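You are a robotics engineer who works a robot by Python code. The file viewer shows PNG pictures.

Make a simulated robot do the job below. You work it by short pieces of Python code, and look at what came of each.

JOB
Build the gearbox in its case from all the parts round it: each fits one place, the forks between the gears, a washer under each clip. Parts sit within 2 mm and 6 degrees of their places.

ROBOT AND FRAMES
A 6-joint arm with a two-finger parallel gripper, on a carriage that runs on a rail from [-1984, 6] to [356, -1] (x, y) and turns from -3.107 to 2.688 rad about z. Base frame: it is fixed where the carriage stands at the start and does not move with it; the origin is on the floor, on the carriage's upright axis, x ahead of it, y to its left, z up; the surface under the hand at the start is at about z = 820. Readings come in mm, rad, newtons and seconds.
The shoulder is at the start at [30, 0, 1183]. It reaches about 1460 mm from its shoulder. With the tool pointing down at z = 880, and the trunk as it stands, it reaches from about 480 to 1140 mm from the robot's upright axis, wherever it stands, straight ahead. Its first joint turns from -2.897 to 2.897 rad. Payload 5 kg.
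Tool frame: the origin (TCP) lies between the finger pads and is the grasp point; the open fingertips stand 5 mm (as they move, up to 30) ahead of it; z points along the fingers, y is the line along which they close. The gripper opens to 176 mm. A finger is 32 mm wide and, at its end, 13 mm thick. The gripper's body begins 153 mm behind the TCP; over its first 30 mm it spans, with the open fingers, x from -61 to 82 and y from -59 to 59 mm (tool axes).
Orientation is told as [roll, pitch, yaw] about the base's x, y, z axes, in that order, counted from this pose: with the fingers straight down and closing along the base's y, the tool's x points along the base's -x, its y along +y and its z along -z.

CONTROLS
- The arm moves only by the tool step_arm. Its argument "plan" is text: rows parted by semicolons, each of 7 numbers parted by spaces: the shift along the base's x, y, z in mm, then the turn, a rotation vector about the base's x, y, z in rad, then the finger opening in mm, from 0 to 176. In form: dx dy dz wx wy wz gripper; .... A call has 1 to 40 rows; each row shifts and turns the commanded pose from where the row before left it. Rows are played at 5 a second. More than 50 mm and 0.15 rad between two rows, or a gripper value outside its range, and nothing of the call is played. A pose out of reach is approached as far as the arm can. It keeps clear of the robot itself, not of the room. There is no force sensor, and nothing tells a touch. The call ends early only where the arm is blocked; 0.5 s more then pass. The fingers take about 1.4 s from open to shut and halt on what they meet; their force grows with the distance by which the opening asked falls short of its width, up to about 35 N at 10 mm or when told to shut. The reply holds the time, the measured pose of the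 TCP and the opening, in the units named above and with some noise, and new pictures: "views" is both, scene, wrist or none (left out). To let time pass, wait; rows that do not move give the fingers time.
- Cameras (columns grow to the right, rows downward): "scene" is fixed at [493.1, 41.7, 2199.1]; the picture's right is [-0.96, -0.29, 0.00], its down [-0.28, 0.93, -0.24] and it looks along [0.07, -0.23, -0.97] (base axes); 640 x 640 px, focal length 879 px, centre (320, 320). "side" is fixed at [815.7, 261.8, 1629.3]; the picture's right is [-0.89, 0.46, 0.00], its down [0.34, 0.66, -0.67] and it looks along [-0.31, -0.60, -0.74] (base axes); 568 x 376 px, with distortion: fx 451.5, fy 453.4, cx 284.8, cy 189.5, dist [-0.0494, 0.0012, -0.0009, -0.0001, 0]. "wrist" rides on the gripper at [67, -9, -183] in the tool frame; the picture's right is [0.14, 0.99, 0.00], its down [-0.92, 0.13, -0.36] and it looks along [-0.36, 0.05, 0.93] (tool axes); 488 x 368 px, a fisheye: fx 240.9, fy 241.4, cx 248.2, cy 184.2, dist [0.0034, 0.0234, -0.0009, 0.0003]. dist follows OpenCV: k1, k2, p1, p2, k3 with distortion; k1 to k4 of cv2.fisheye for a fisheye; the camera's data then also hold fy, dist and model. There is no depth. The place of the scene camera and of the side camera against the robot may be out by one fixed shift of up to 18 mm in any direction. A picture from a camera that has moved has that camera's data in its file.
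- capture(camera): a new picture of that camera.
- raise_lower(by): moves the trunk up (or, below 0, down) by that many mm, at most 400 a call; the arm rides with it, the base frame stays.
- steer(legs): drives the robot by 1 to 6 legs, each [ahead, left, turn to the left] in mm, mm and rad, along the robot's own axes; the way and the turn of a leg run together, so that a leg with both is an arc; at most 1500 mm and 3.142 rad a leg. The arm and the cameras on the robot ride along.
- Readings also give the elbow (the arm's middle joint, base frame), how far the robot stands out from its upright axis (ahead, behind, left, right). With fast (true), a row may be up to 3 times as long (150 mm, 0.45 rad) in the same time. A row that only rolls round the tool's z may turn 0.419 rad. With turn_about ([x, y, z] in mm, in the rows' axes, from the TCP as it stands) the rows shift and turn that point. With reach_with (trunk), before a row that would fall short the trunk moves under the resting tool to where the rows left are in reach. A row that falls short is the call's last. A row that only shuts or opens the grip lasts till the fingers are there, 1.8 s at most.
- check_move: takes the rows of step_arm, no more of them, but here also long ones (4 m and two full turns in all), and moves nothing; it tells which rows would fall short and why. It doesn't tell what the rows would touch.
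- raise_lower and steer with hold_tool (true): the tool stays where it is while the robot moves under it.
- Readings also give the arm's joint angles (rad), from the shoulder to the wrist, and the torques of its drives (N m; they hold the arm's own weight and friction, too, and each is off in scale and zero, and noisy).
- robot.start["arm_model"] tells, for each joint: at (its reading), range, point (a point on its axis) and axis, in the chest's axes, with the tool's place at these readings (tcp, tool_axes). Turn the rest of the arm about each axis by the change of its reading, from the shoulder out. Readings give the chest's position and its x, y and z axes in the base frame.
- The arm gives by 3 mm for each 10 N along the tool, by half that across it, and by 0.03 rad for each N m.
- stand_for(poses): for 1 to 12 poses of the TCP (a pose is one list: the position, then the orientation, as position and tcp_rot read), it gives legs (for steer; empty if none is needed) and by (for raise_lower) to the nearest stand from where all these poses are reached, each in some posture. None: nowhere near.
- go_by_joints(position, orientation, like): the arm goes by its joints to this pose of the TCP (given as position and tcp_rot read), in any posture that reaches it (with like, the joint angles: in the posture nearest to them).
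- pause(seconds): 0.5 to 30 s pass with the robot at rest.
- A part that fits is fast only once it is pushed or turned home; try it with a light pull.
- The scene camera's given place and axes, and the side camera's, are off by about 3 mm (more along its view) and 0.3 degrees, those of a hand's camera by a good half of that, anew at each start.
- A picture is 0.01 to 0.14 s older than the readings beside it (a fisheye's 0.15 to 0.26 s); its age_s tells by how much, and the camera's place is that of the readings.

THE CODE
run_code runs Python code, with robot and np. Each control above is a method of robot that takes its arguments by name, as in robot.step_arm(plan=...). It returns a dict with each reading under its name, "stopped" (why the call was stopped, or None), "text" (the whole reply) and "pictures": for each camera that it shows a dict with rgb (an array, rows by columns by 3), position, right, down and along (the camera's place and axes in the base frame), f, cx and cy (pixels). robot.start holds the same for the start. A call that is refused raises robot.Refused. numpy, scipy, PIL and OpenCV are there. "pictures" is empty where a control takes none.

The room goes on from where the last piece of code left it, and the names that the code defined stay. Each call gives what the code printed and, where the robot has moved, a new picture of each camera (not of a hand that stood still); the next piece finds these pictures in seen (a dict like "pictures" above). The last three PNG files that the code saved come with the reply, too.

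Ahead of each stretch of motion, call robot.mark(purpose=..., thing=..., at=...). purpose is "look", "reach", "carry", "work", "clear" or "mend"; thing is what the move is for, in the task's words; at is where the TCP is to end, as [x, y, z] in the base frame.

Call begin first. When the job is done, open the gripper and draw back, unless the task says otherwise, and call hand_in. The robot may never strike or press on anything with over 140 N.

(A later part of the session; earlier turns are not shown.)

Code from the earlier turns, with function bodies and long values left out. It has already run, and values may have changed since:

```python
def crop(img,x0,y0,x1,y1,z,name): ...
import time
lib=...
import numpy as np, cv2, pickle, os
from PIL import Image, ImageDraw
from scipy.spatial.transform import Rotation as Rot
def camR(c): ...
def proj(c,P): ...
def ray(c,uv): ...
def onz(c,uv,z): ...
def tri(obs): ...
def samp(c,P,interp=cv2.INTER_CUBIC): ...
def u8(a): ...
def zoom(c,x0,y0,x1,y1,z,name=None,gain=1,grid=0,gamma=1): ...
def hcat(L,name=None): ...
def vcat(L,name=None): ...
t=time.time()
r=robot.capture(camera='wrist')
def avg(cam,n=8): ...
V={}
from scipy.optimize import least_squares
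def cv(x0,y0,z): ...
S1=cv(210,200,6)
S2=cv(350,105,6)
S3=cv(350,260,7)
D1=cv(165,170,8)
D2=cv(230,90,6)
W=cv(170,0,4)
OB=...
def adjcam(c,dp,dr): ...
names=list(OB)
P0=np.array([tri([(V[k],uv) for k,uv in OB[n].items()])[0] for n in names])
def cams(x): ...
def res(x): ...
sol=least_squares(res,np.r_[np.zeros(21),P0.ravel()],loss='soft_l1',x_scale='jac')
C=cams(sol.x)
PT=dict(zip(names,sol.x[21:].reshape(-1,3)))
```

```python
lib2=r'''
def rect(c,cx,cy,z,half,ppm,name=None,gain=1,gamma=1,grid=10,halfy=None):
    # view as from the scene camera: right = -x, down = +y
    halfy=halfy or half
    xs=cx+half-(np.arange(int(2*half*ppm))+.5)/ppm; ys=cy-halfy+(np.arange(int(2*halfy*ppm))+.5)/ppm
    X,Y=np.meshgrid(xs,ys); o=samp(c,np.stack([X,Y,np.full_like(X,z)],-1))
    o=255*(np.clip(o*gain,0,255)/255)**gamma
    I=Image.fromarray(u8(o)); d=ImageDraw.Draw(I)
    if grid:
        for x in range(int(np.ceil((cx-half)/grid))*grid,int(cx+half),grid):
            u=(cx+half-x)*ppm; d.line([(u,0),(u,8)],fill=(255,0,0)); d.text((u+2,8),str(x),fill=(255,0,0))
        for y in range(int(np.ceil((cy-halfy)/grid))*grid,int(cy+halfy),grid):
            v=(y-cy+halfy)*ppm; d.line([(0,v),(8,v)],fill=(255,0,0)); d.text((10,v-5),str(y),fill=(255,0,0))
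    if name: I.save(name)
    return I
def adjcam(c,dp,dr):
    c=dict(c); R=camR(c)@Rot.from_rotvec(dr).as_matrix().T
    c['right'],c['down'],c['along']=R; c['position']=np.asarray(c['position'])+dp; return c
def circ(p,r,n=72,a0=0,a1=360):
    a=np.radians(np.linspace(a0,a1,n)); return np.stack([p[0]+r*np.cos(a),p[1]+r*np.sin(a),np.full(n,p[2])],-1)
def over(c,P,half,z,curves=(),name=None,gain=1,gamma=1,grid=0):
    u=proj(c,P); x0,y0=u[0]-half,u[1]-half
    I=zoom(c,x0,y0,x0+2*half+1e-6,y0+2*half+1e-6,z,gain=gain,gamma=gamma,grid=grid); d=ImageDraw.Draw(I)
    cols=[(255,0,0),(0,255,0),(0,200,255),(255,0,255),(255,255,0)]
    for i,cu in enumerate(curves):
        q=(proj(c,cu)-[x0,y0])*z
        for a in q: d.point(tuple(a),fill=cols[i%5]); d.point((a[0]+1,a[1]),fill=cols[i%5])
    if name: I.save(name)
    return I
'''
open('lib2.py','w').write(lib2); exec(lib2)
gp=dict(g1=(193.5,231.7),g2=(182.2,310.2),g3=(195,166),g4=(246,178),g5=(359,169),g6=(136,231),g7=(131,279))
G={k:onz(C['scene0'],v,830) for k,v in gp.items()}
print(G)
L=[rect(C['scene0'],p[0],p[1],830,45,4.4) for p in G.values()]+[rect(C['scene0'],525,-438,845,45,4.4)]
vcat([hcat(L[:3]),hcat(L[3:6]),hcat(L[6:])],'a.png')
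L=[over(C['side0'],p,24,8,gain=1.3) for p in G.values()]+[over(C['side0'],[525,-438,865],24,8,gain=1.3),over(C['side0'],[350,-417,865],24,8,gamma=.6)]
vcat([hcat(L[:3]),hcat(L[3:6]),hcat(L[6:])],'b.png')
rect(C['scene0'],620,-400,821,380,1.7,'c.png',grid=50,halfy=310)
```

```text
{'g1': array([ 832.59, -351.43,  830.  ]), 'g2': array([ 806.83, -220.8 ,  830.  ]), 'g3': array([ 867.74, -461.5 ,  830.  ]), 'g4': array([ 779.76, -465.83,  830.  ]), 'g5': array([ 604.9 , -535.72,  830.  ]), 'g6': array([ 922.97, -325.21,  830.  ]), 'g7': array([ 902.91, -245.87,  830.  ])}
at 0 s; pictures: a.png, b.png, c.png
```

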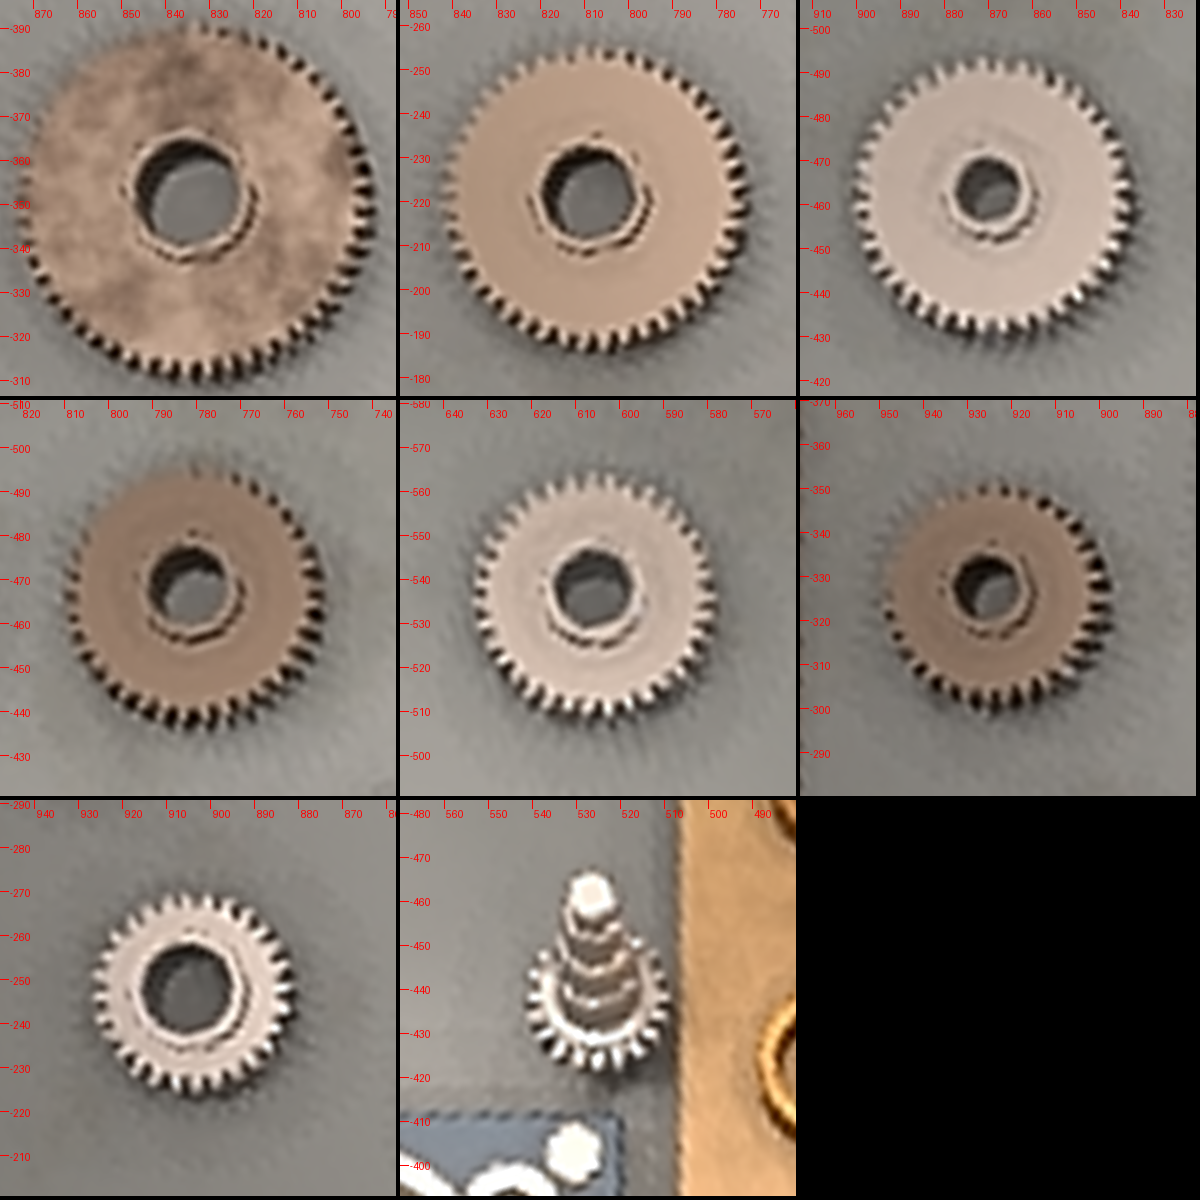

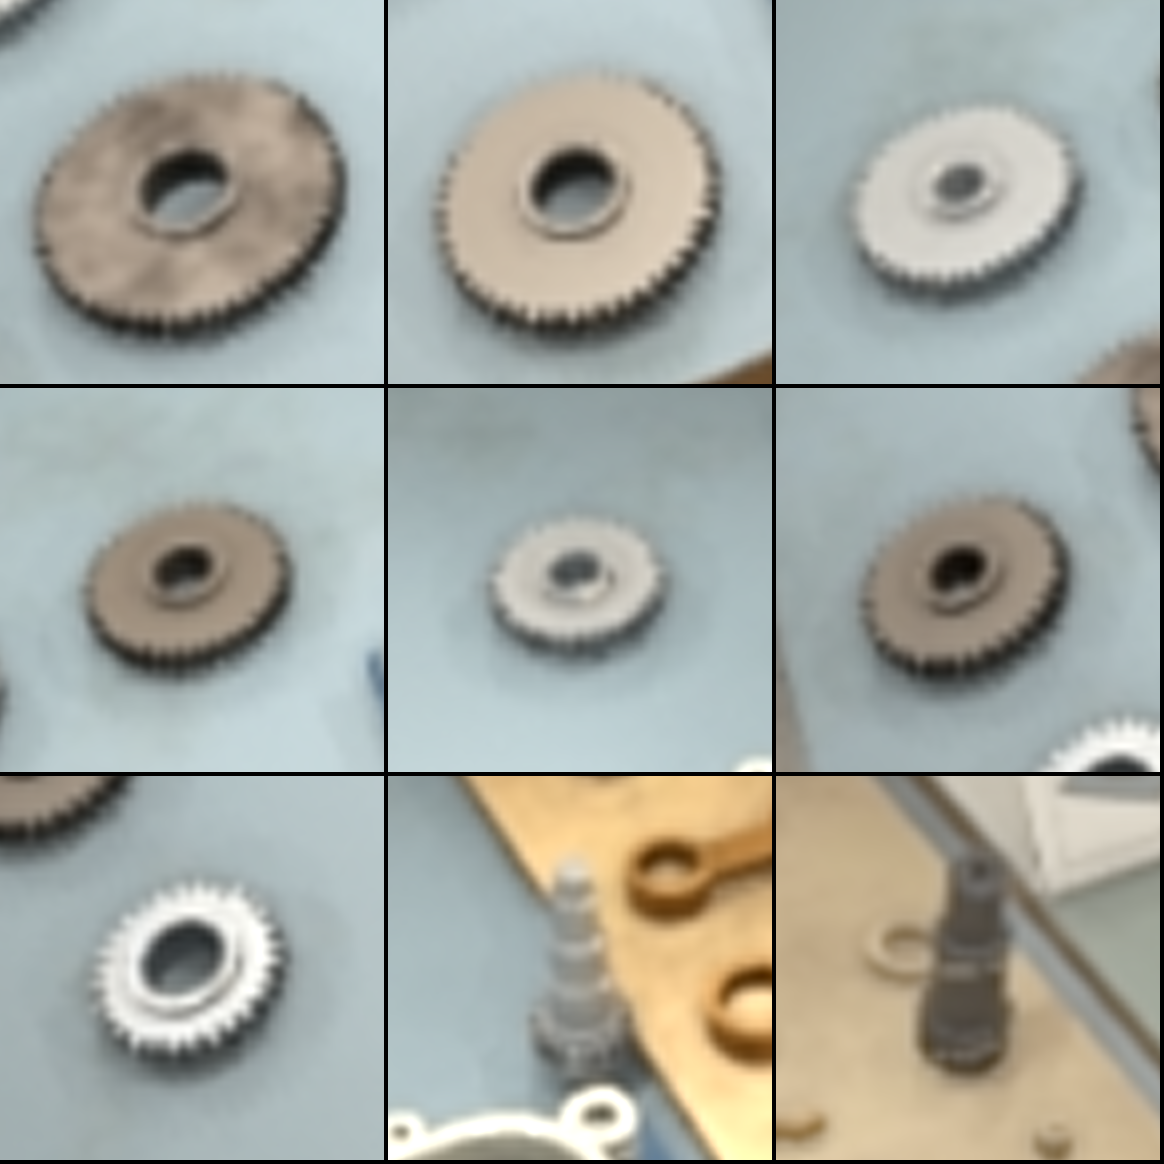

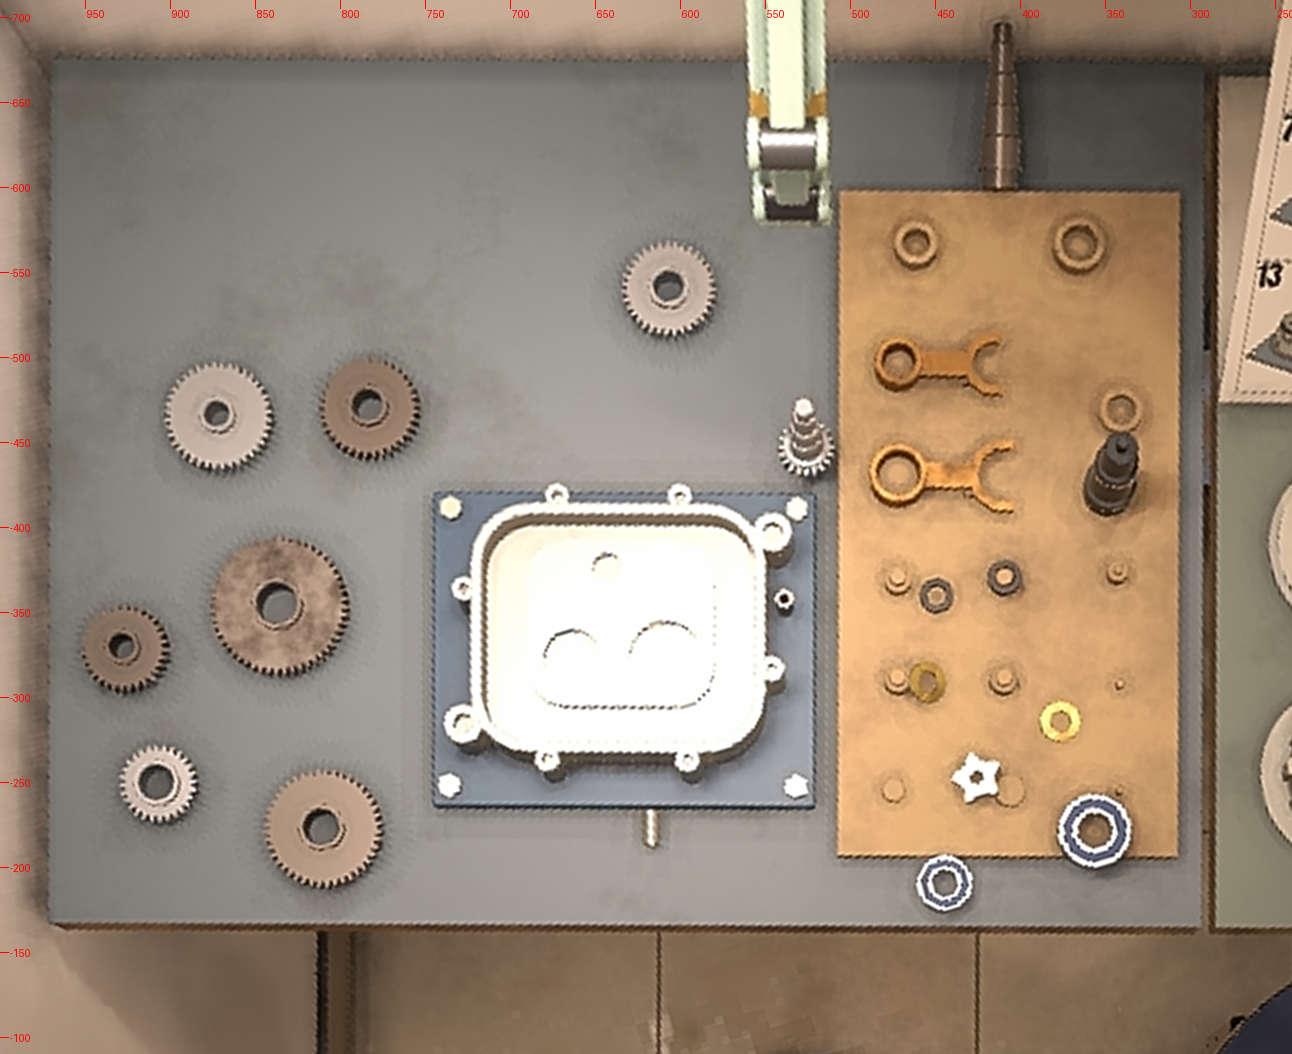

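```python
zoom(C['side0'],190,0,280,90,11,'a.png',grid=10,gain=1.1)
zoom(C['wrist0'],0,0,488,368,2.5,'b.png',grid=20,gamma=.8)
hcat([over(C['scene0'],[413,-635,845],32,7,gamma=.7,grid=10),over(C['side0'],[413,-635,845],20,11,gamma=.7,grid=10),over(C['wrist0'],[413,-635,845],30,7,gamma=.6,grid=10)],'c.png')
```

```text
at 0 s; pictures: a.png, b.png, c.png
```

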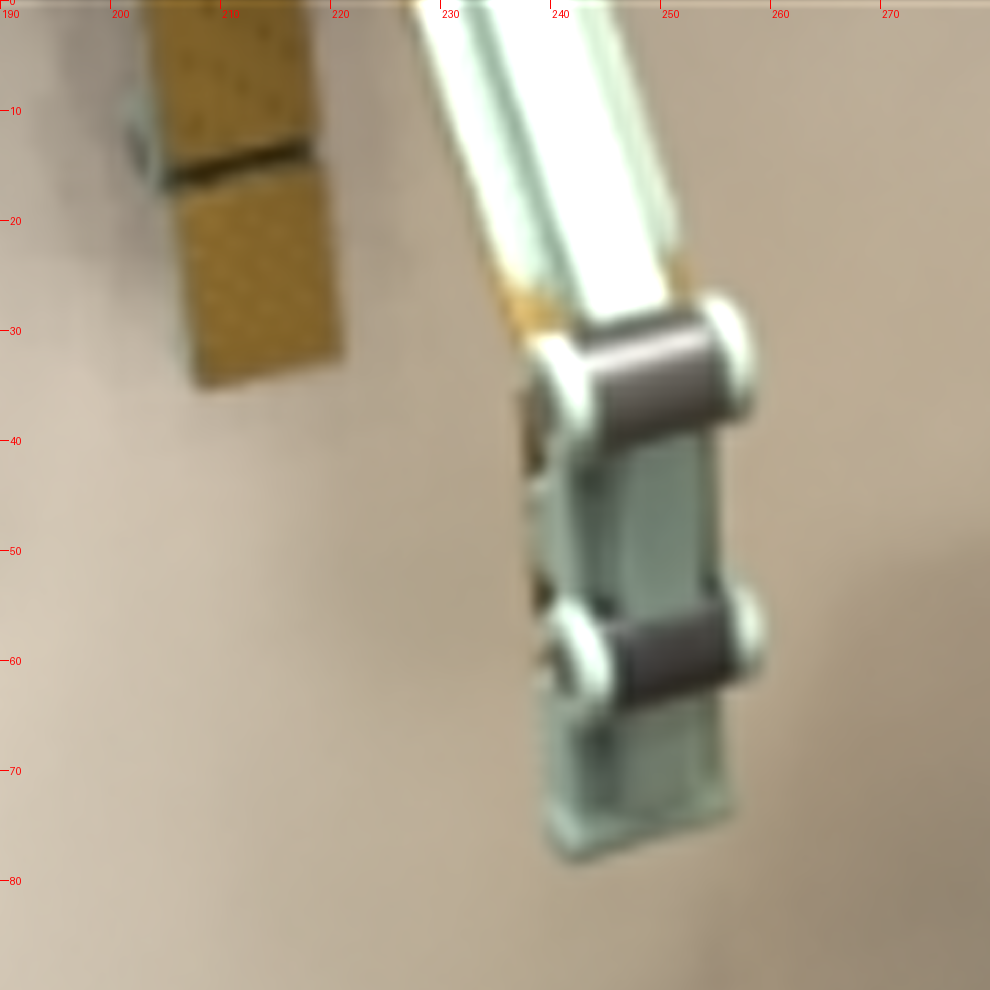

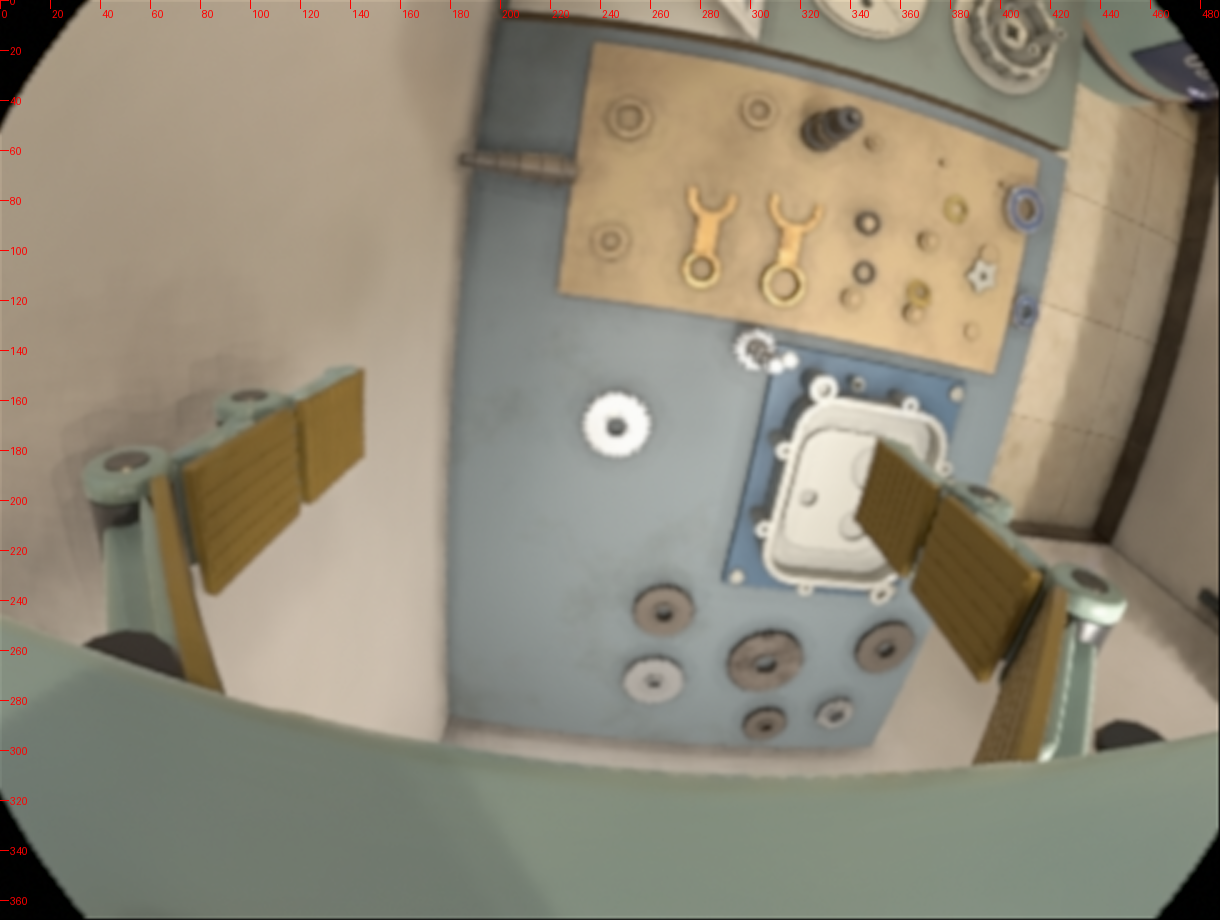

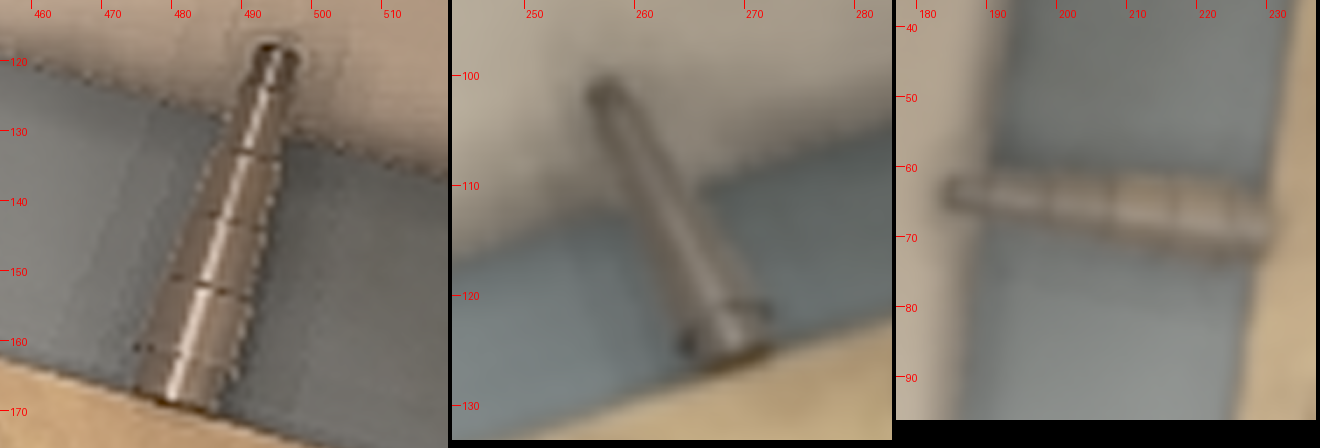

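```python
lib3=r'''
from scipy.optimize import least_squares
from scipy.ndimage import gaussian_filter1d
def edges(c,P,Pn,rng=2.0,pol=0,ch=None,wc=1.2):
    """P: curve points, Pn: points a little outward. Returns edge pixel, normal, strength. pol=+1: brighter outward"""
    u=proj(c,P); t=np.gradient(u,axis=0); n=np.stack([t[:,1],-t[:,0]],-1); n/=np.linalg.norm(n,axis=1)[:,None]+1e-9
    sg=np.sign(((proj(c,Pn)-u)*n).sum(1)); n*=sg[:,None]
    s=np.arange(-rng-1,rng+1.01,.1); q=(u[:,None]+n[:,None]*s[None,:,None]).astype(np.float32)
    from scipy.ndimage import map_coordinates, spline_filter
    if '_sp' not in c or c['_sp'][0] is not c['rgb']:
        c['_sp']=(c['rgb'],[spline_filter(np.asarray(c['rgb'][...,k],float),3) for k in range(3)])
    pr=np.stack([map_coordinates(c['_sp'][1][k],[q[...,1],q[...,0]],order=3,prefilter=False) for k in range(3)],-1)
    g=gaussian_filter1d(pr,3,axis=1,order=1)*10
    if ch is not None: m=g@np.array(ch,float)*(pol or 1)
    elif pol: m=g.mean(2)*pol
    else: m=np.linalg.norm(g,axis=2)/1.73
    mm=m*np.exp(-s**2/(2*(wc*rng)**2)); pk=np.zeros_like(m,bool); pk[:,1:-1]=(m[:,1:-1]>=m[:,:-2])&(m[:,1:-1]>=m[:,2:])
    mm[~pk]=-1e9; mm[:,np.abs(s)>rng]=-1e9
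    i=mm.argmax(1); st=np.where(mm.max(1)>0,m[np.arange(len(i)),i],0)
    return u+n*s[i][:,None],n,st
def fitcirc(cams,p,r,pol=0,fix=(),rng=2.0,arcs=None,minst=6,ch=None,it=4,mask=None):
    x=np.array([*p,r],float); free=[i for i,k in enumerate('xyzr') if k not in fix]
    arcs=arcs or [(0,355)]*len(cams)
    for k in range(it):
        D=[]
        for c,a in zip(cams,arcs):
            n_=max(8,int(abs(a[1]-a[0])/5)); e,n,st=edges(c,circ(x,x[3],n_,*a),circ(x,x[3]+1,n_,*a),rng if k<2 else min(rng,1.2),pol,ch)
            w=np.sqrt(np.clip(st/max(np.percentile(st,75),1e-3),0,1))*(st>minst)
            if mask is not None: w=w*mask(c,e)
            D.append((c,a,n_,e,n,w))
        def f(v):
            y=x.copy(); y[free]=v
            return np.concatenate([((proj(c,circ(y,y[3],n_,*a))-e)*n).sum(1)*w for c,a,n_,e,n,w in D])
        so=least_squares(f,x[free],loss='soft_l1',f_scale=.2); x[free]=so.x
    nz=so.fun[so.fun!=0]
    return x,round(float(np.sqrt(np.mean(nz**2))) if len(nz) else 9,2),len(nz)
'''
open('lib3.py','w').write(lib3); exec(lib3)
CS,CD,CW=C['scene0'],C['side0'],C['wrist0']
r0=dict(g1=12.5,g2=10.7,g3=7.5,g4=9,g5=9,g6=7.5,g7=10.7); R0=dict(g1=39,g2=33.5,g3=30.5,g4=28.5,g5=26.5,g6=24.5,g7=22)
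GB={}
for k,p in G.items():
    p0=onz(CS,proj(CS,p+[.8,-1.2,0]),834)
    x,e,n=fitcirc([CS,CD],p0,r0[k],pol=1); GB[k]=x
    # teeth
    best=[]
    a=np.linspace(0,2*np.pi,720,endpoint=False)
    for dr in np.arange(-3,3,.5):
        Pp=np.stack([x[0]+(R0[k]+dr)*np.cos(a),x[1]+(R0[k]+dr)*np.sin(a),np.full(720,830.)],-1)
        F=np.abs(np.fft.rfft(samp(CS,Pp[None])[0].mean(1)))/360; F[:15]=0; best.append((F.max().round(1),F.argmax(),R0[k]+dr))
    print(k,x,e,n,max(best))
L=[over(CD,x[:3],24,8,[circ(x,x[3]),circ(x-[0,0,3,0],R0[k]+1),circ([x[0],x[1],820.5],R0[k]+1)],gain=1.3) for k,x in GB.items()]
vcat([hcat(L[:3]),hcat(L[3:6]),hcat(L[6:])],'b.png')
hcat([rect(CD,632,-330,840,70,5),rect(CS,632,-330,840,70,5,gamma=6)],'a.png')
```

```text
g1 [ 834.2  -351.71  832.8    11.88] 0.2 137 (np.float32(48.3), np.int64(52), np.float64(39.0))
g2 [ 808.05 -221.09  833.29   10.42] 0.19 142 (np.float32(62.4), np.int64(44), np.float64(32.5))
g3 [ 868.86 -461.7   834.11    7.14] 0.2 142 (np.float32(59.2), np.int64(40), np.float64(29.5))
g4 [ 781.   -466.76  834.67    8.7 ] 0.3 140 (np.float32(38.5), np.int64(36), np.float64(27.5))
g5 [ 605.55 -535.77  834.63    8.65] 0.29 142 (np.float32(48.5), np.int64(35), np.float64(25.5))
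g6 [ 924.15 -326.26  834.21    7.12] 0.25 142 (np.float32(33.5), np.int64(32), np.float64(23.5))
g7 [ 904.02 -247.    833.88   10.21] 0.16 142 (np.float32(78.3), np.int64(28), np.float64(21.0))
at 0 s; pictures: b.png, a.png
```

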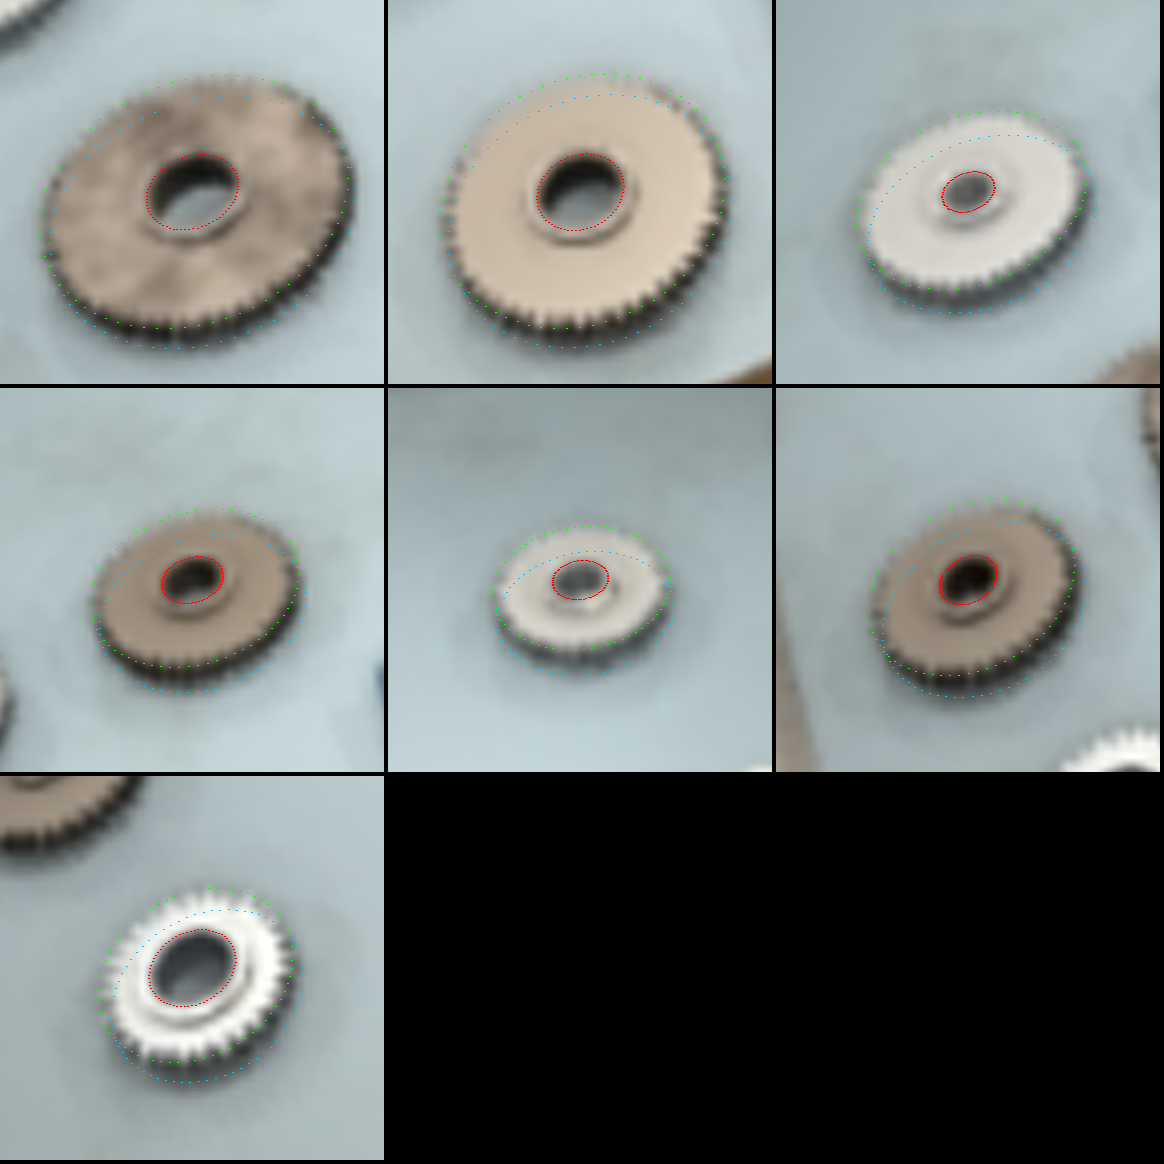

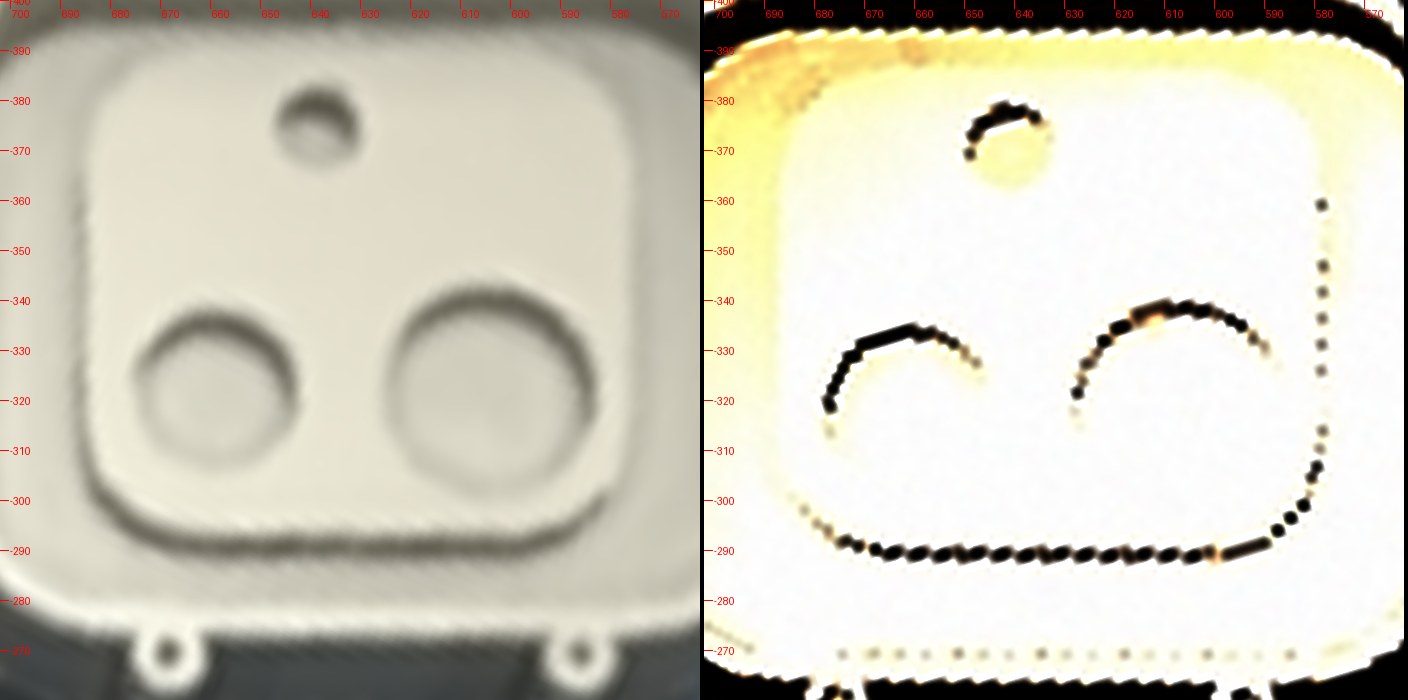

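```python
for nm,p,r in(('seatS',[663,-317,846.5],16),('seatL',[607.5,-317,846.5],21),('seatD',[642,-369.5,846.5],8)):
    x,e,n=fitcirc([CD,CS],p,r,pol=1,arcs=[(0,355),(215,340)],minst=3,rng=1.5); print(nm,x,e,n); PT[nm]=x
for nm,r,pol in(('brgL',20.5,-1),('brgS',15.5,-1),('brgL',10.5,1),('brgS',8,1)):
    for cams_ in([CS],):
        x,e,n=fitcirc(cams_,PT[nm][:3],r,pol=pol,fix='z',rng=1.2); print(nm,x,e,n)
for nm,ro,ri in(('fSring',13,10),('fLring',16,13),('wash1',12,6),('wash2',12,6),('clip1',9.5,5),('clip2',9.5,5),('boss1',11,5),('boss2',11,5),('sock1',12,8),('sock2',14,10)):
    print(nm,[fitcirc([CS],PT[nm][:3],r,fix='z',rng=1.2) for r in(ro,ri)])
a=np.linspace(0,2*np.pi,720,endpoint=False)
for k,x,R in(('g4',GB['g4'],27.5),('g5',GB['g5'],26),('pin',[525,-438.5,841],15)):
    Pp=np.stack([x[0]+R*np.cos(a),x[1]+R*np.sin(a),np.full(720,830. if k!='pin' else 841)],-1)
    F=np.abs(np.fft.rfft(samp(CS,Pp[None])[0].mean(1)))/360; print(k,{i:round(float(F[i])) for i in range(16,42)})
def side_rect(c,p,u,h0,h1,half,ppm,gain=1,gamma=1,grid=10):
    # picture on the plane through axis (p,u) that faces the camera
    p=np.array(p,float);u=np.array(u,float)/np.linalg.norm(u); v=p+u*(h0+h1)/2-c['position']; w=np.cross(v,u); w/=np.linalg.norm(w)
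    hs=h1-(np.arange(int((h1-h0)*ppm))+.5)/ppm; ws=-half+(np.arange(int(2*half*ppm))+.5)/ppm
    o=samp(c,p+hs[:,None,None]*u+ws[None,:,None]*w); o=255*(np.clip(o*gain,0,255)/255)**gamma
    I=Image.fromarray(u8(o)); d=ImageDraw.Draw(I)
    for h in range(int(np.ceil(h0/grid))*grid,int(h1),grid): d.line([(0,(h1-h)*ppm),(8,(h1-h)*ppm)],fill=(255,0,0)); d.text((10,(h1-h)*ppm-5),str(h),fill=(255,0,0))
    for h in range(-20,21,5): d.line([((h+half)*ppm,0),((h+half)*ppm,8)],fill=(255,0,0))
    return I
u_=np.array([.6,-79.3,29]);
hcat([side_rect(c,[413,-597,832],u_,-10,95,22,8,gamma=.7) for c in(CS,CW,CD)],'a.png')
hcat([side_rect(CD,[525,-438.5,820],[0,0,1],-10,100,25,8,gain=1.3),side_rect(CD,[349.8,-417.5,820],[0,0,1],-10,100,25,8,gamma=.5),side_rect(CW,[349.8,-417.5,820],[0,0,1],-10,100,25,8,gamma=.5)],'b.png')
rect(CS,445,-457,836,55,9,'c.png')
```

```text
seatS [ 660.08 -316.62  846.28   16.27] 0.12 96
seatL [ 605.96 -316.3   846.45   21.31] 0.09 96
seatD [ 639.91 -368.66  846.4     8.22] 0.11 96
brgL [ 357.56 -218.14  837.27   20.87] 0.16 71
brgS [ 444.54 -189.03  829.89   15.89] 0.16 71
brgL [ 357.35 -218.31  837.27   10.23] 0.18 71
brgS [ 444.48 -189.    829.89    7.7 ] 0.16 71
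fSring [(array([ 471.23, -488.57,  839.2 ,   11.83]), 0.39, 71), (array([ 471.64, -490.38,  839.2 ,   10.33]), 0.13, 71)]
fLring [(array([ 471.71, -425.35,  839.33,   16.1 ]), 0.16, 71), (array([ 471.66, -425.48,  839.33,   13.27]), 0.11, 71)]
wash1 [(array([ 376.71, -284.35,  827.08,   11.29]), 0.13, 71), (array([ 376.53, -284.06,  827.08,    6.45]), 0.12, 71)]
wash2 [(array([ 454.93, -306.28,  830.26,   11.95]), 0.38, 71), (array([ 454.39, -306.91,  830.26,    5.92]), 0.27, 71)]
clip1 [(array([ 449.27, -356.94,  829.29,   10.29]), 0.13, 71), (array([ 449.3 , -356.92,  829.29,    5.18]), 0.09, 71)]
clip2 [(array([ 410.05, -364.83,  837.92,   10.45]), 0.24, 71), (array([ 410.  , -365.65,  837.92,    4.54]), 0.11, 71)]
boss1 [(array([ 544.02, -383.63,  862.2 ,   10.98]), 0.19, 67), (array([ 544.48, -384.03,  862.2 ,    5.12]), 0.15, 63)]
boss2 [(array([ 720.44, -274.44,  861.76,   10.82]), 0.16, 68), (array([ 720.16, -274.42,  861.76,    5.87]), 0.13, 70)]
sock1 [(array([ 461.4 , -560.59,  835.82,   12.08]), 0.17, 71), (array([ 461.36, -560.54,  835.82,    8.23]), 0.13, 71)]
sock2 [(array([ 366.24, -559.73,  836.29,   14.29]), 0.19, 71), (array([ 366.29, -560.01,  836.29,   10.69]), 0.15, 71)]
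g4 {16: 1, 17: 3, 18: 1, 19: 2, 20: 2, 21: 1, 22: 3, 23: 4, 24: 2, 25: 1, 26: 3, 27: 1, 28: 2, 29: 3, 30: 2, 31: 1, 32: 2, 33: 3, 34: 3, 35: 6, 36: 39, 37: 28, 38: 6, 39: 2, 40: 1, 41: 2}
g5 {16: 2, 17: 5, 18: 5, 19: 4, 20: 5, 21: 3, 22: 3, 23: 3, 24: 1, 25: 3, 26: 3, 27: 5, 28: 3, 29: 6, 30: 2, 31: 5, 32: 2, 33: 6, 34: 39, 35: 46, 36: 18, 37: 1, 38: 1, 39: 1, 40: 3, 41: 1}
pin {16: 6, 17: 10, 18: 32, 19: 57, 20: 10, 21: 29, 22: 8, 23: 8, 24: 2, 25: 0, 26: 2, 27: 6, 28: 2, 29: 1, 30: 2, 31: 4, 32: 3, 33: 9, 34: 2, 35: 2, 36: 2, 37: 2, 38: 1, 39: 2, 40: 1, 41: 1}
at 0 s; pictures: a.png, b.png, c.png
```

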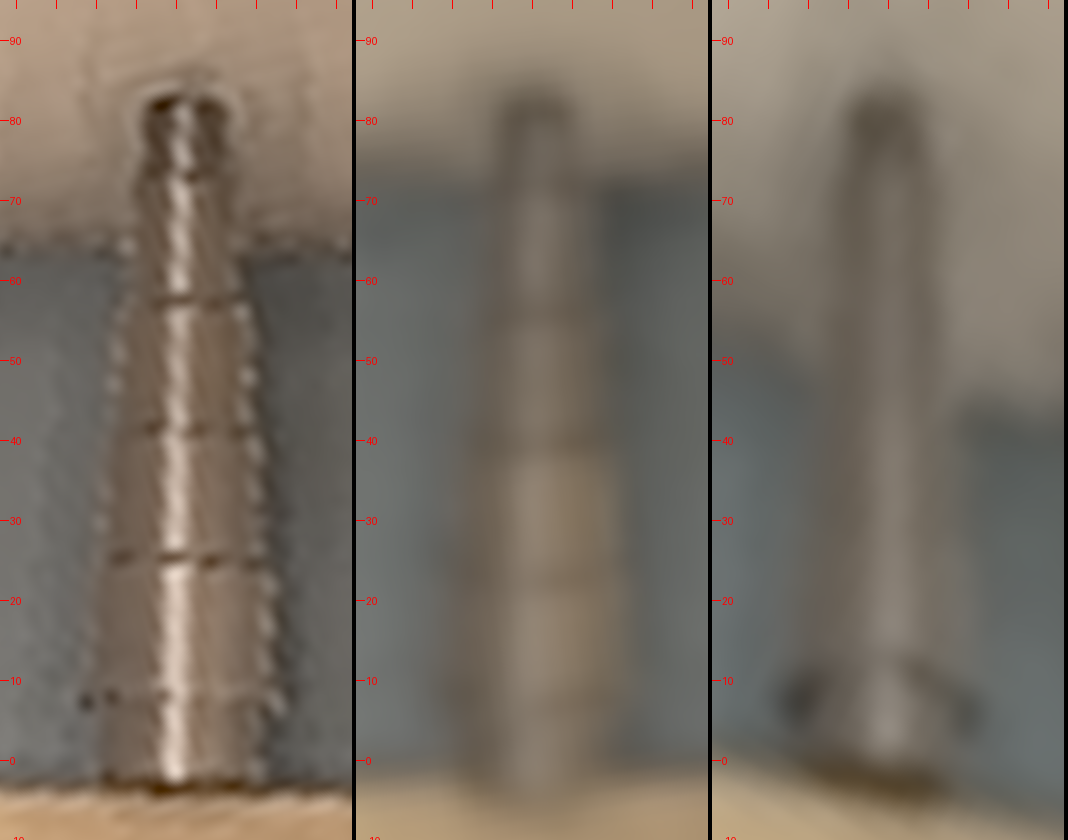

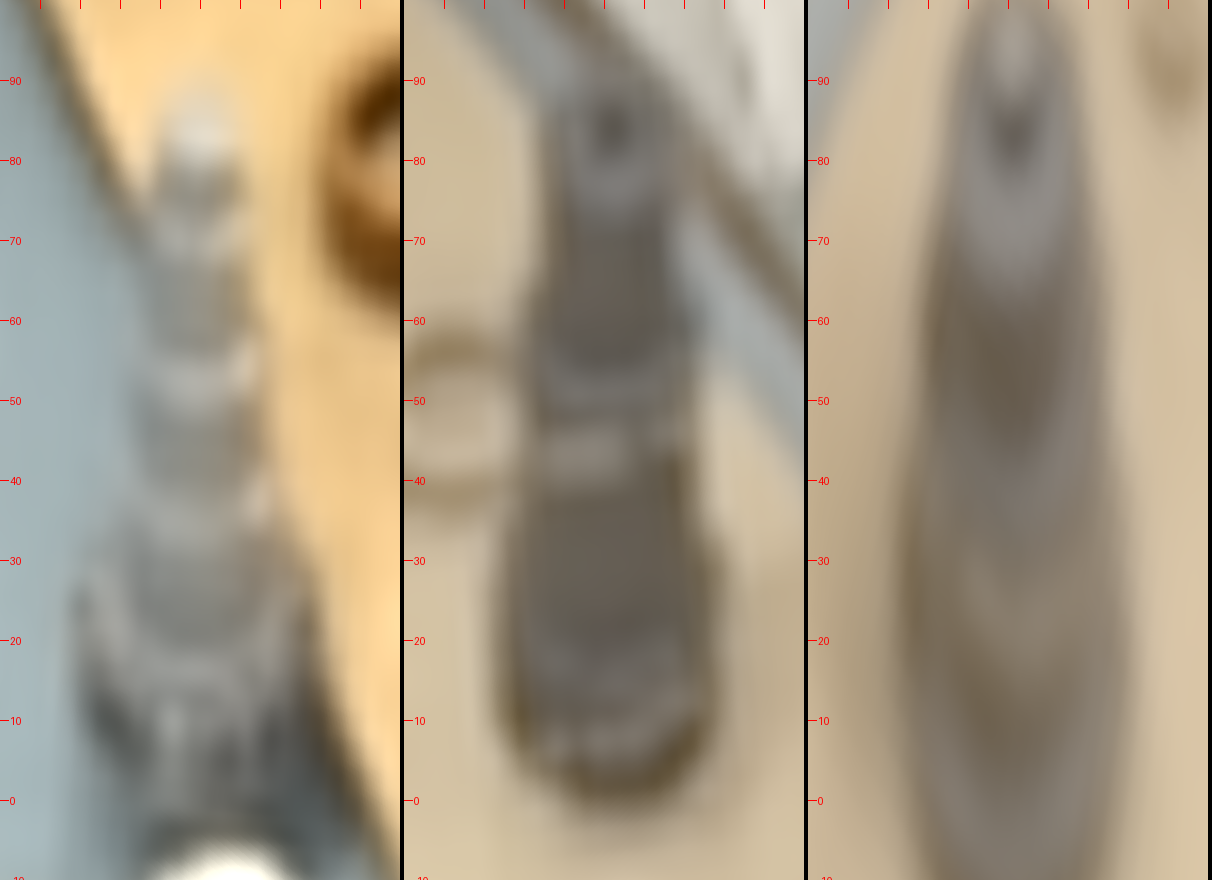

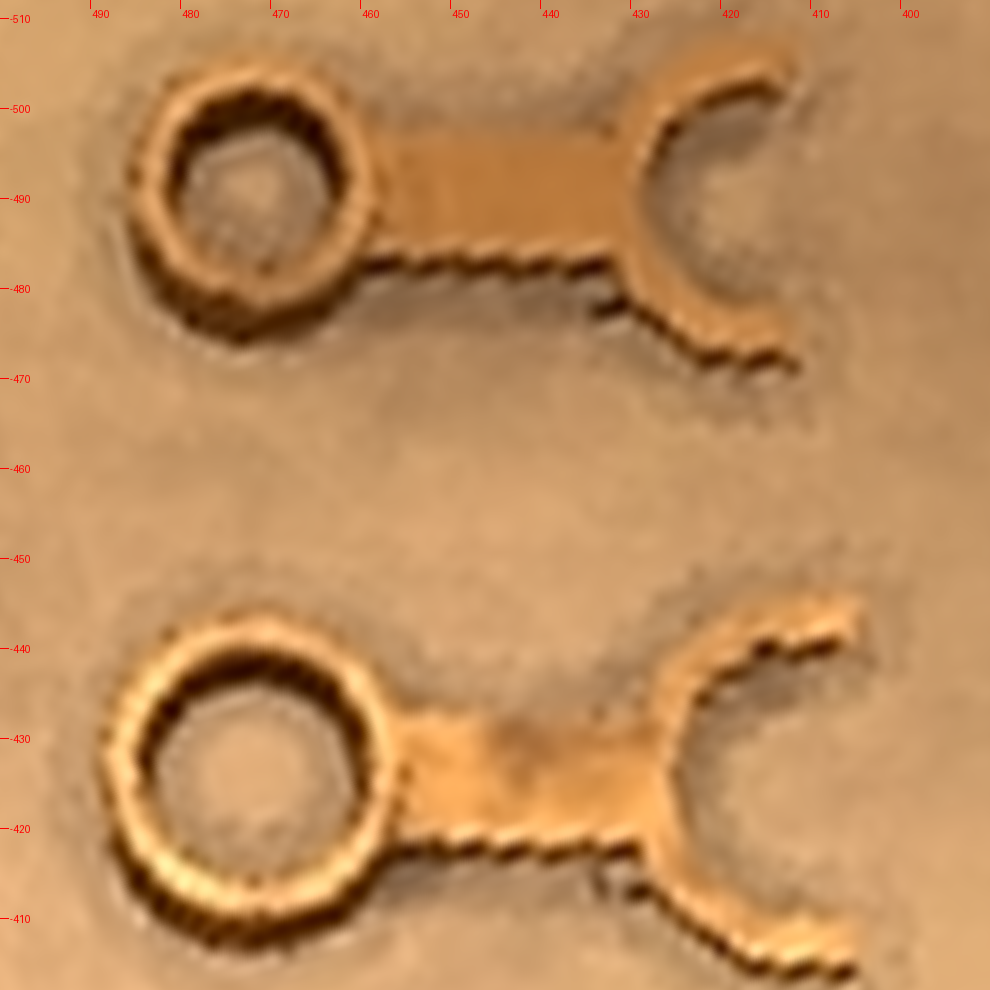

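```python
lib4=r'''
R0_=np.diag([-1.,1,-1])
def Rrpy(r): return Rot.from_euler('xyz',r)
def Rtool(R): return R.as_matrix()@R0_
def yawR(deg): return Rot.from_euler('z',deg,degrees=True)
def rowtxt(rows): return '; '.join(' '.join(['%.3f'%v for v in r[:3]]+['%.5f'%v for v in r[3:6]]+['%.2f'%r[6]]) for r in rows)
'''
open('lib4.py','w').write(lib4); exec(lib4)
CMD=dict(p=np.array([524.4,-544.6,1112.2]),R=Rrpy([0,0,0]),w=176.)
def chk(p,R=None,w=100):
    R=R or Rrpy([0,0,0])
    r=robot.check_move(plan=rowtxt([[*(np.array(p)-CMD['p']),*(R*CMD['R'].inv()).as_rotvec(),w]])); return r['text']
for p in([357,-218,855],[377,-284,852],[444,-189,850],[426,-249,855],[924,-326,850],[869,-462,850],[869,-462,950],[357,-218,950]):
    print(p,chk(p))
print(robot.stand_for(poses=[[357,-218,855,0,0,0],[357,-218,950,0,0,0],[377,-284,852,0,0,0],[924,-326,850,0,0,0],[869,-462,950,0,0,0]])['text'])
```

```text
[357, -218, 855] would fall short: row 1 (row 1: joint 3 at its end (1 is at the shoulder); short by 61.0 mm and 0.0 rad; no clear posture reaches the last pose from here; it does with the tool turned by [0.0, 0.262, 0.0] rad about the base axes; with reach_with the robot looks for a place from which the rows are in reach)
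[377, -284, 852] every row is in reach
[444, -189, 850] every row is in reach
[426, -249, 855] every row is in reach
[924, -326, 850] every row is in reach
[869, -462, 850] every row is in reach
[869, -462, 950] every row is in reach
[357, -218, 950] would fall short: row 1 (row 1: joint 3 at its end (1 is at the shoulder); short by 39.0 mm and 0.0 rad; the last pose is in reach with the trunk moved by -100.0 mm; with reach_with the robot looks for a place from which the rows are in reach)
legs: None
by: None
at 0 s; pictures: scene, wrist, side
```

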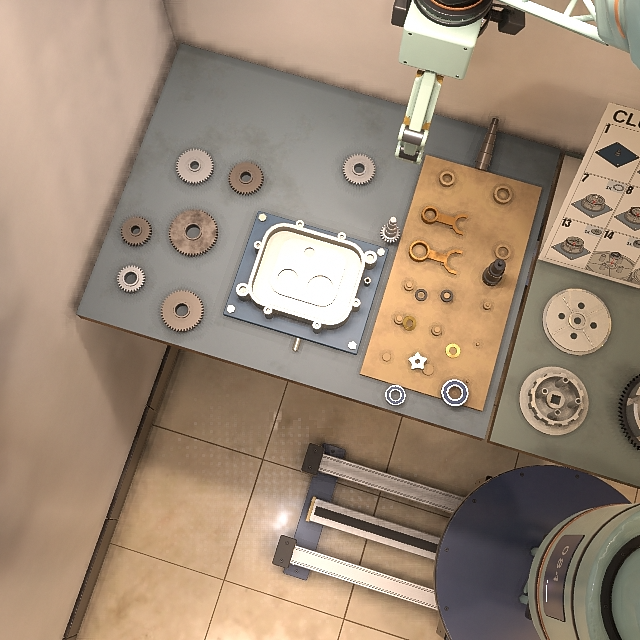

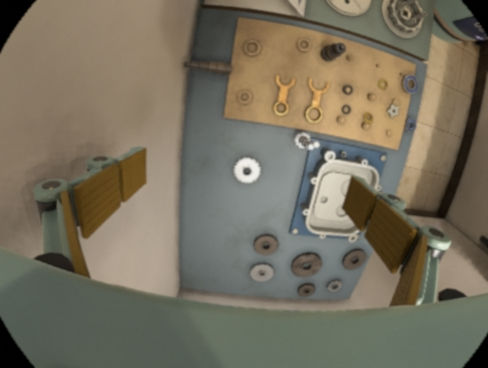

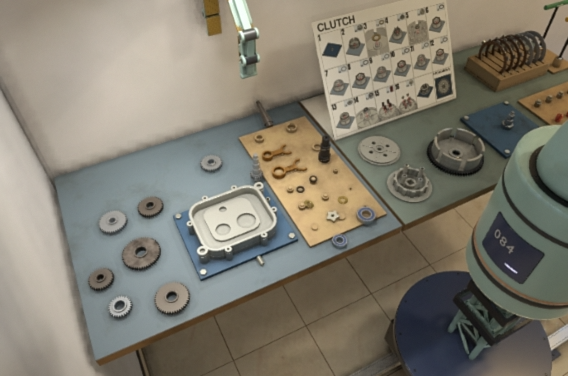

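```python
lib5=r'''
AM=robot.start['arm_model']
def FK(q,chest=(0,0,1183.2),frames=False):
    R=np.eye(3); t=np.zeros(3); F=[]
    for i in range(7):
        a=np.array(AM['axis'][i],float); p=np.array(AM['point'][i],float)
        if np.linalg.norm(a)>.5: a/=np.linalg.norm(a)
        F.append((R@p+t+chest,R@a))
        if np.linalg.norm(a)<.5: continue
        Ri=Rot.from_rotvec(a*(q[i]-AM['at'][i])).as_matrix()
        t=t+R@(p-Ri@p); R=R@Ri
    P=R@np.array(AM['tcp'])+t+chest; RR=Rot.from_matrix(R@np.array(AM['tool_axes']).T@R0_)
    return (P,RR,F) if frames else (P,RR)
def IK(p,R,q0,chest):
    idx=[0,1,3,4,5,6]
    def f(v):
        q=np.zeros(7); q[idx]=v; P,RR=FK(q,chest); return np.r_[P-p,300*(RR*R.inv()).as_rotvec()]
    so=least_squares(f,np.array(q0)[idx]); q=np.zeros(7); q[idx]=so.x
    rg=np.array(AM['range']); return q,round(float(np.linalg.norm(so.fun)),2),round(float(np.min(np.minimum(q-rg[:,0],rg[:,1]-q)[idx])),3)
def ikpath(p0,R0,p1,R1,q,chest,n=12):
    rv=(R1*R0.inv()).as_rotvec(); mm=9
    for s in np.linspace(0,1,n+1)[1:]:
        q,e,m=IK(np.array(p0)*(1-s)+np.array(p1)*s,Rot.from_rotvec(rv*s)*R0,q,chest); mm=min(mm,m)
    return q,e,mm
'''
open('lib5.py','w').write(lib5); exec(lib5)
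q0=np.array(AM['at']); print(FK(q0)[0],FK(q0)[1].as_rotvec())
Rx=lambda d:Rot.from_euler('x',d,degrees=True); Ry=lambda d:Rot.from_euler('y',d,degrees=True)
for back in(75,90,110):
    ch=np.array([-back,0,1183.2]); print(back)
    for p,R in(([357,-218,855],yawR(-90)),([357,-218,920],yawR(-90)),([924,-326,850],yawR(0)),([869,-462,980],yawR(0)),([413,-622,865],Rx(-10)*yawR(-90)),([606,-316,885],Rx(-80)*yawR(-90)),([720,-274,890],Rx(-80)*yawR(-90)),([600,-200,870],Rx(-80)*yawR(-90))):
        print('  ',p,*ikpath(CMD['p'],CMD['R'],p,R,q0,ch))
```

```text
[ 525.1 -544.7 1112.1] [-0. -0.  0.]
75
   [357, -218, 855] [ 0.5   0.68  0.    2.53  0.   -0.07  1.07] 0.0 0.038
   [357, -218, 920] [ 0.5   0.54  0.    2.52 -0.    0.09  1.07] 0.0 0.049
   [924, -326, 850] [ 0.32  1.14  0.    1.03  0.    0.97 -0.32] 0.0 0.913
   [869, -462, 980] [ 0.47  1.03  0.    0.99  0.    1.12 -0.47] 0.0 0.886
   [413, -622, 865] [ 0.89  0.8   0.    1.93 -0.38  0.3   1.04] 0.0 0.635
   [606, -316, 885] [-0.02  1.14  0.    2.01 -1.55  1.4   3.15] 0.0 -0.146
   [720, -274, 890] [-0.07  1.17  0.    1.74 -1.46  1.42  2.91] 0.0 0.093
   [600, -200, 870] [-0.2   1.16  0.    1.98 -1.38  1.4   3.15] 0.0 -0.144
90
   [357, -218, 855] [ 0.48  0.68  0.    2.5   0.   -0.04  1.09] 0.0 0.066
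   [357, -218, 920] [ 0.48  0.54  0.    2.49 -0.    0.11  1.09] 0.0 0.077
   [924, -326, 850] [ 0.32  1.17  0.    0.97  0.    1.01 -0.32] 0.0 0.892
   [869, -462, 980] [ 0.46  1.06  0.    0.92  0.    1.16 -0.46] 0.0 0.851
   [413, -622, 865] [ 0.87  0.8   0.    1.91 -0.37  0.32  1.04] 0.0 0.659
   [606, -316, 885] [-0.02  1.14  0.    1.97 -1.55  1.4   3.12] 0.0 -0.115
   [720, -274, 890] [-0.07  1.18  0.    1.7  -1.46  1.42  2.88] 0.0 0.123
   [600, -200, 870] [-0.19  1.17  0.    1.95 -1.37  1.4   3.12] 0.0 -0.114
110
   [357, -218, 855] [ 0.46  0.68  0.    2.46  0.02 -0.    1.09] 0.0 0.104
   [357, -218, 920] [ 0.46  0.55  0.    2.45 -0.    0.14  1.11] 0.0 0.114
   [924, -326, 850] [ 0.31  1.21  0.    0.87  0.    1.06 -0.31] 0.0 0.839
   [869, -462, 980] [ 0.45  1.1   0.    0.83  0.    1.21 -0.45] 0.0 0.796
   [413, -622, 865] [ 0.85  0.81  0.    1.88 -0.35  0.34  1.04] 0.0 0.69
   [606, -316, 885] [-0.02  1.15  0.    1.93 -1.54  1.4   3.08] 0.0 -0.074
   [720, -274, 890] [-0.07  1.19  0.    1.65 -1.45  1.42  2.84] 0.0 0.164
   [600, -200, 870] [-0.19  1.17  0.    1.9  -1.37  1.41  3.08] 0.0 -0.074
at 0 s; pictures: none, as the robot has not moved
```

```python
robot.mark(purpose="reach",thing="large bearing",at=[357,-218,858])
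r=robot.steer(legs=[[-90,0,0]]); print(r['text'])
def avg(cam,n=6):
    L=[robot.capture(camera=cam)['pictures'][cam] for i in range(n)]
    c=dict(L[-1]); c['rgb']=np.array([l['rgb'] for l in L],np.float32).mean(0)
    for k in('position','right','down','along'): c[k]=np.mean([l[k] for l in L],0)
    c['psd']=np.std([l['position'] for l in L],0)
    return c
V['wrist1']=avg('wrist',10); print({k:v for k,v in V['wrist1'].items() if k!='rgb'})
print(FK(r['joint angles'],r['chest position'])[0])
```

```text
time: 1.3
position: [432.2, -544.8, 1111.8]
tcp_rot: [-0.001, -0.002, 0.0]
width: 175.9
joint angles: [0.834, 0.511, 0.0, 1.796, 0.0, 0.834, -0.834]
joint torques: [-5.07, -56.04, -2.11, -20.67, 0.0, 0.35, -0.12]
elbow: [178.8, -262.6, 1727.7]
trunk travel left (down, up): [-150.0, 200.0]
robot x, y, heading: [-90.0, 1.5, 0.002]
stands out: [679.0, 2122.0, 337.0, 665.0]
chest position: [-92.0, 0.3, 1183.0]
chest axes: [[1.0, 0.0, 0.0], [0.0, 1.0, 0.0], [0.0, 0.0, 1.0]]
{'position': array([ 366.3, -553.8, 1295. ]), 'right': array([-0.14,  0.99, -0.  ]), 'down': array([0.92, 0.13, 0.36]), 'along': array([ 0.36,  0.05, -0.93]), 'f': 240.9, 'cx': 248.2, 'cy': 184.2, 'fy': 241.4, 'dist': array([ 0.  ,  0.02, -0.  ,  0.  ]), 'model': 'fisheye', 'age_s': 0.197, 'psd': array([0., 0., 0.])}
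[ 432.44 -544.71 1112.03]
at 1 s; pictures: scene, wrist, side
```

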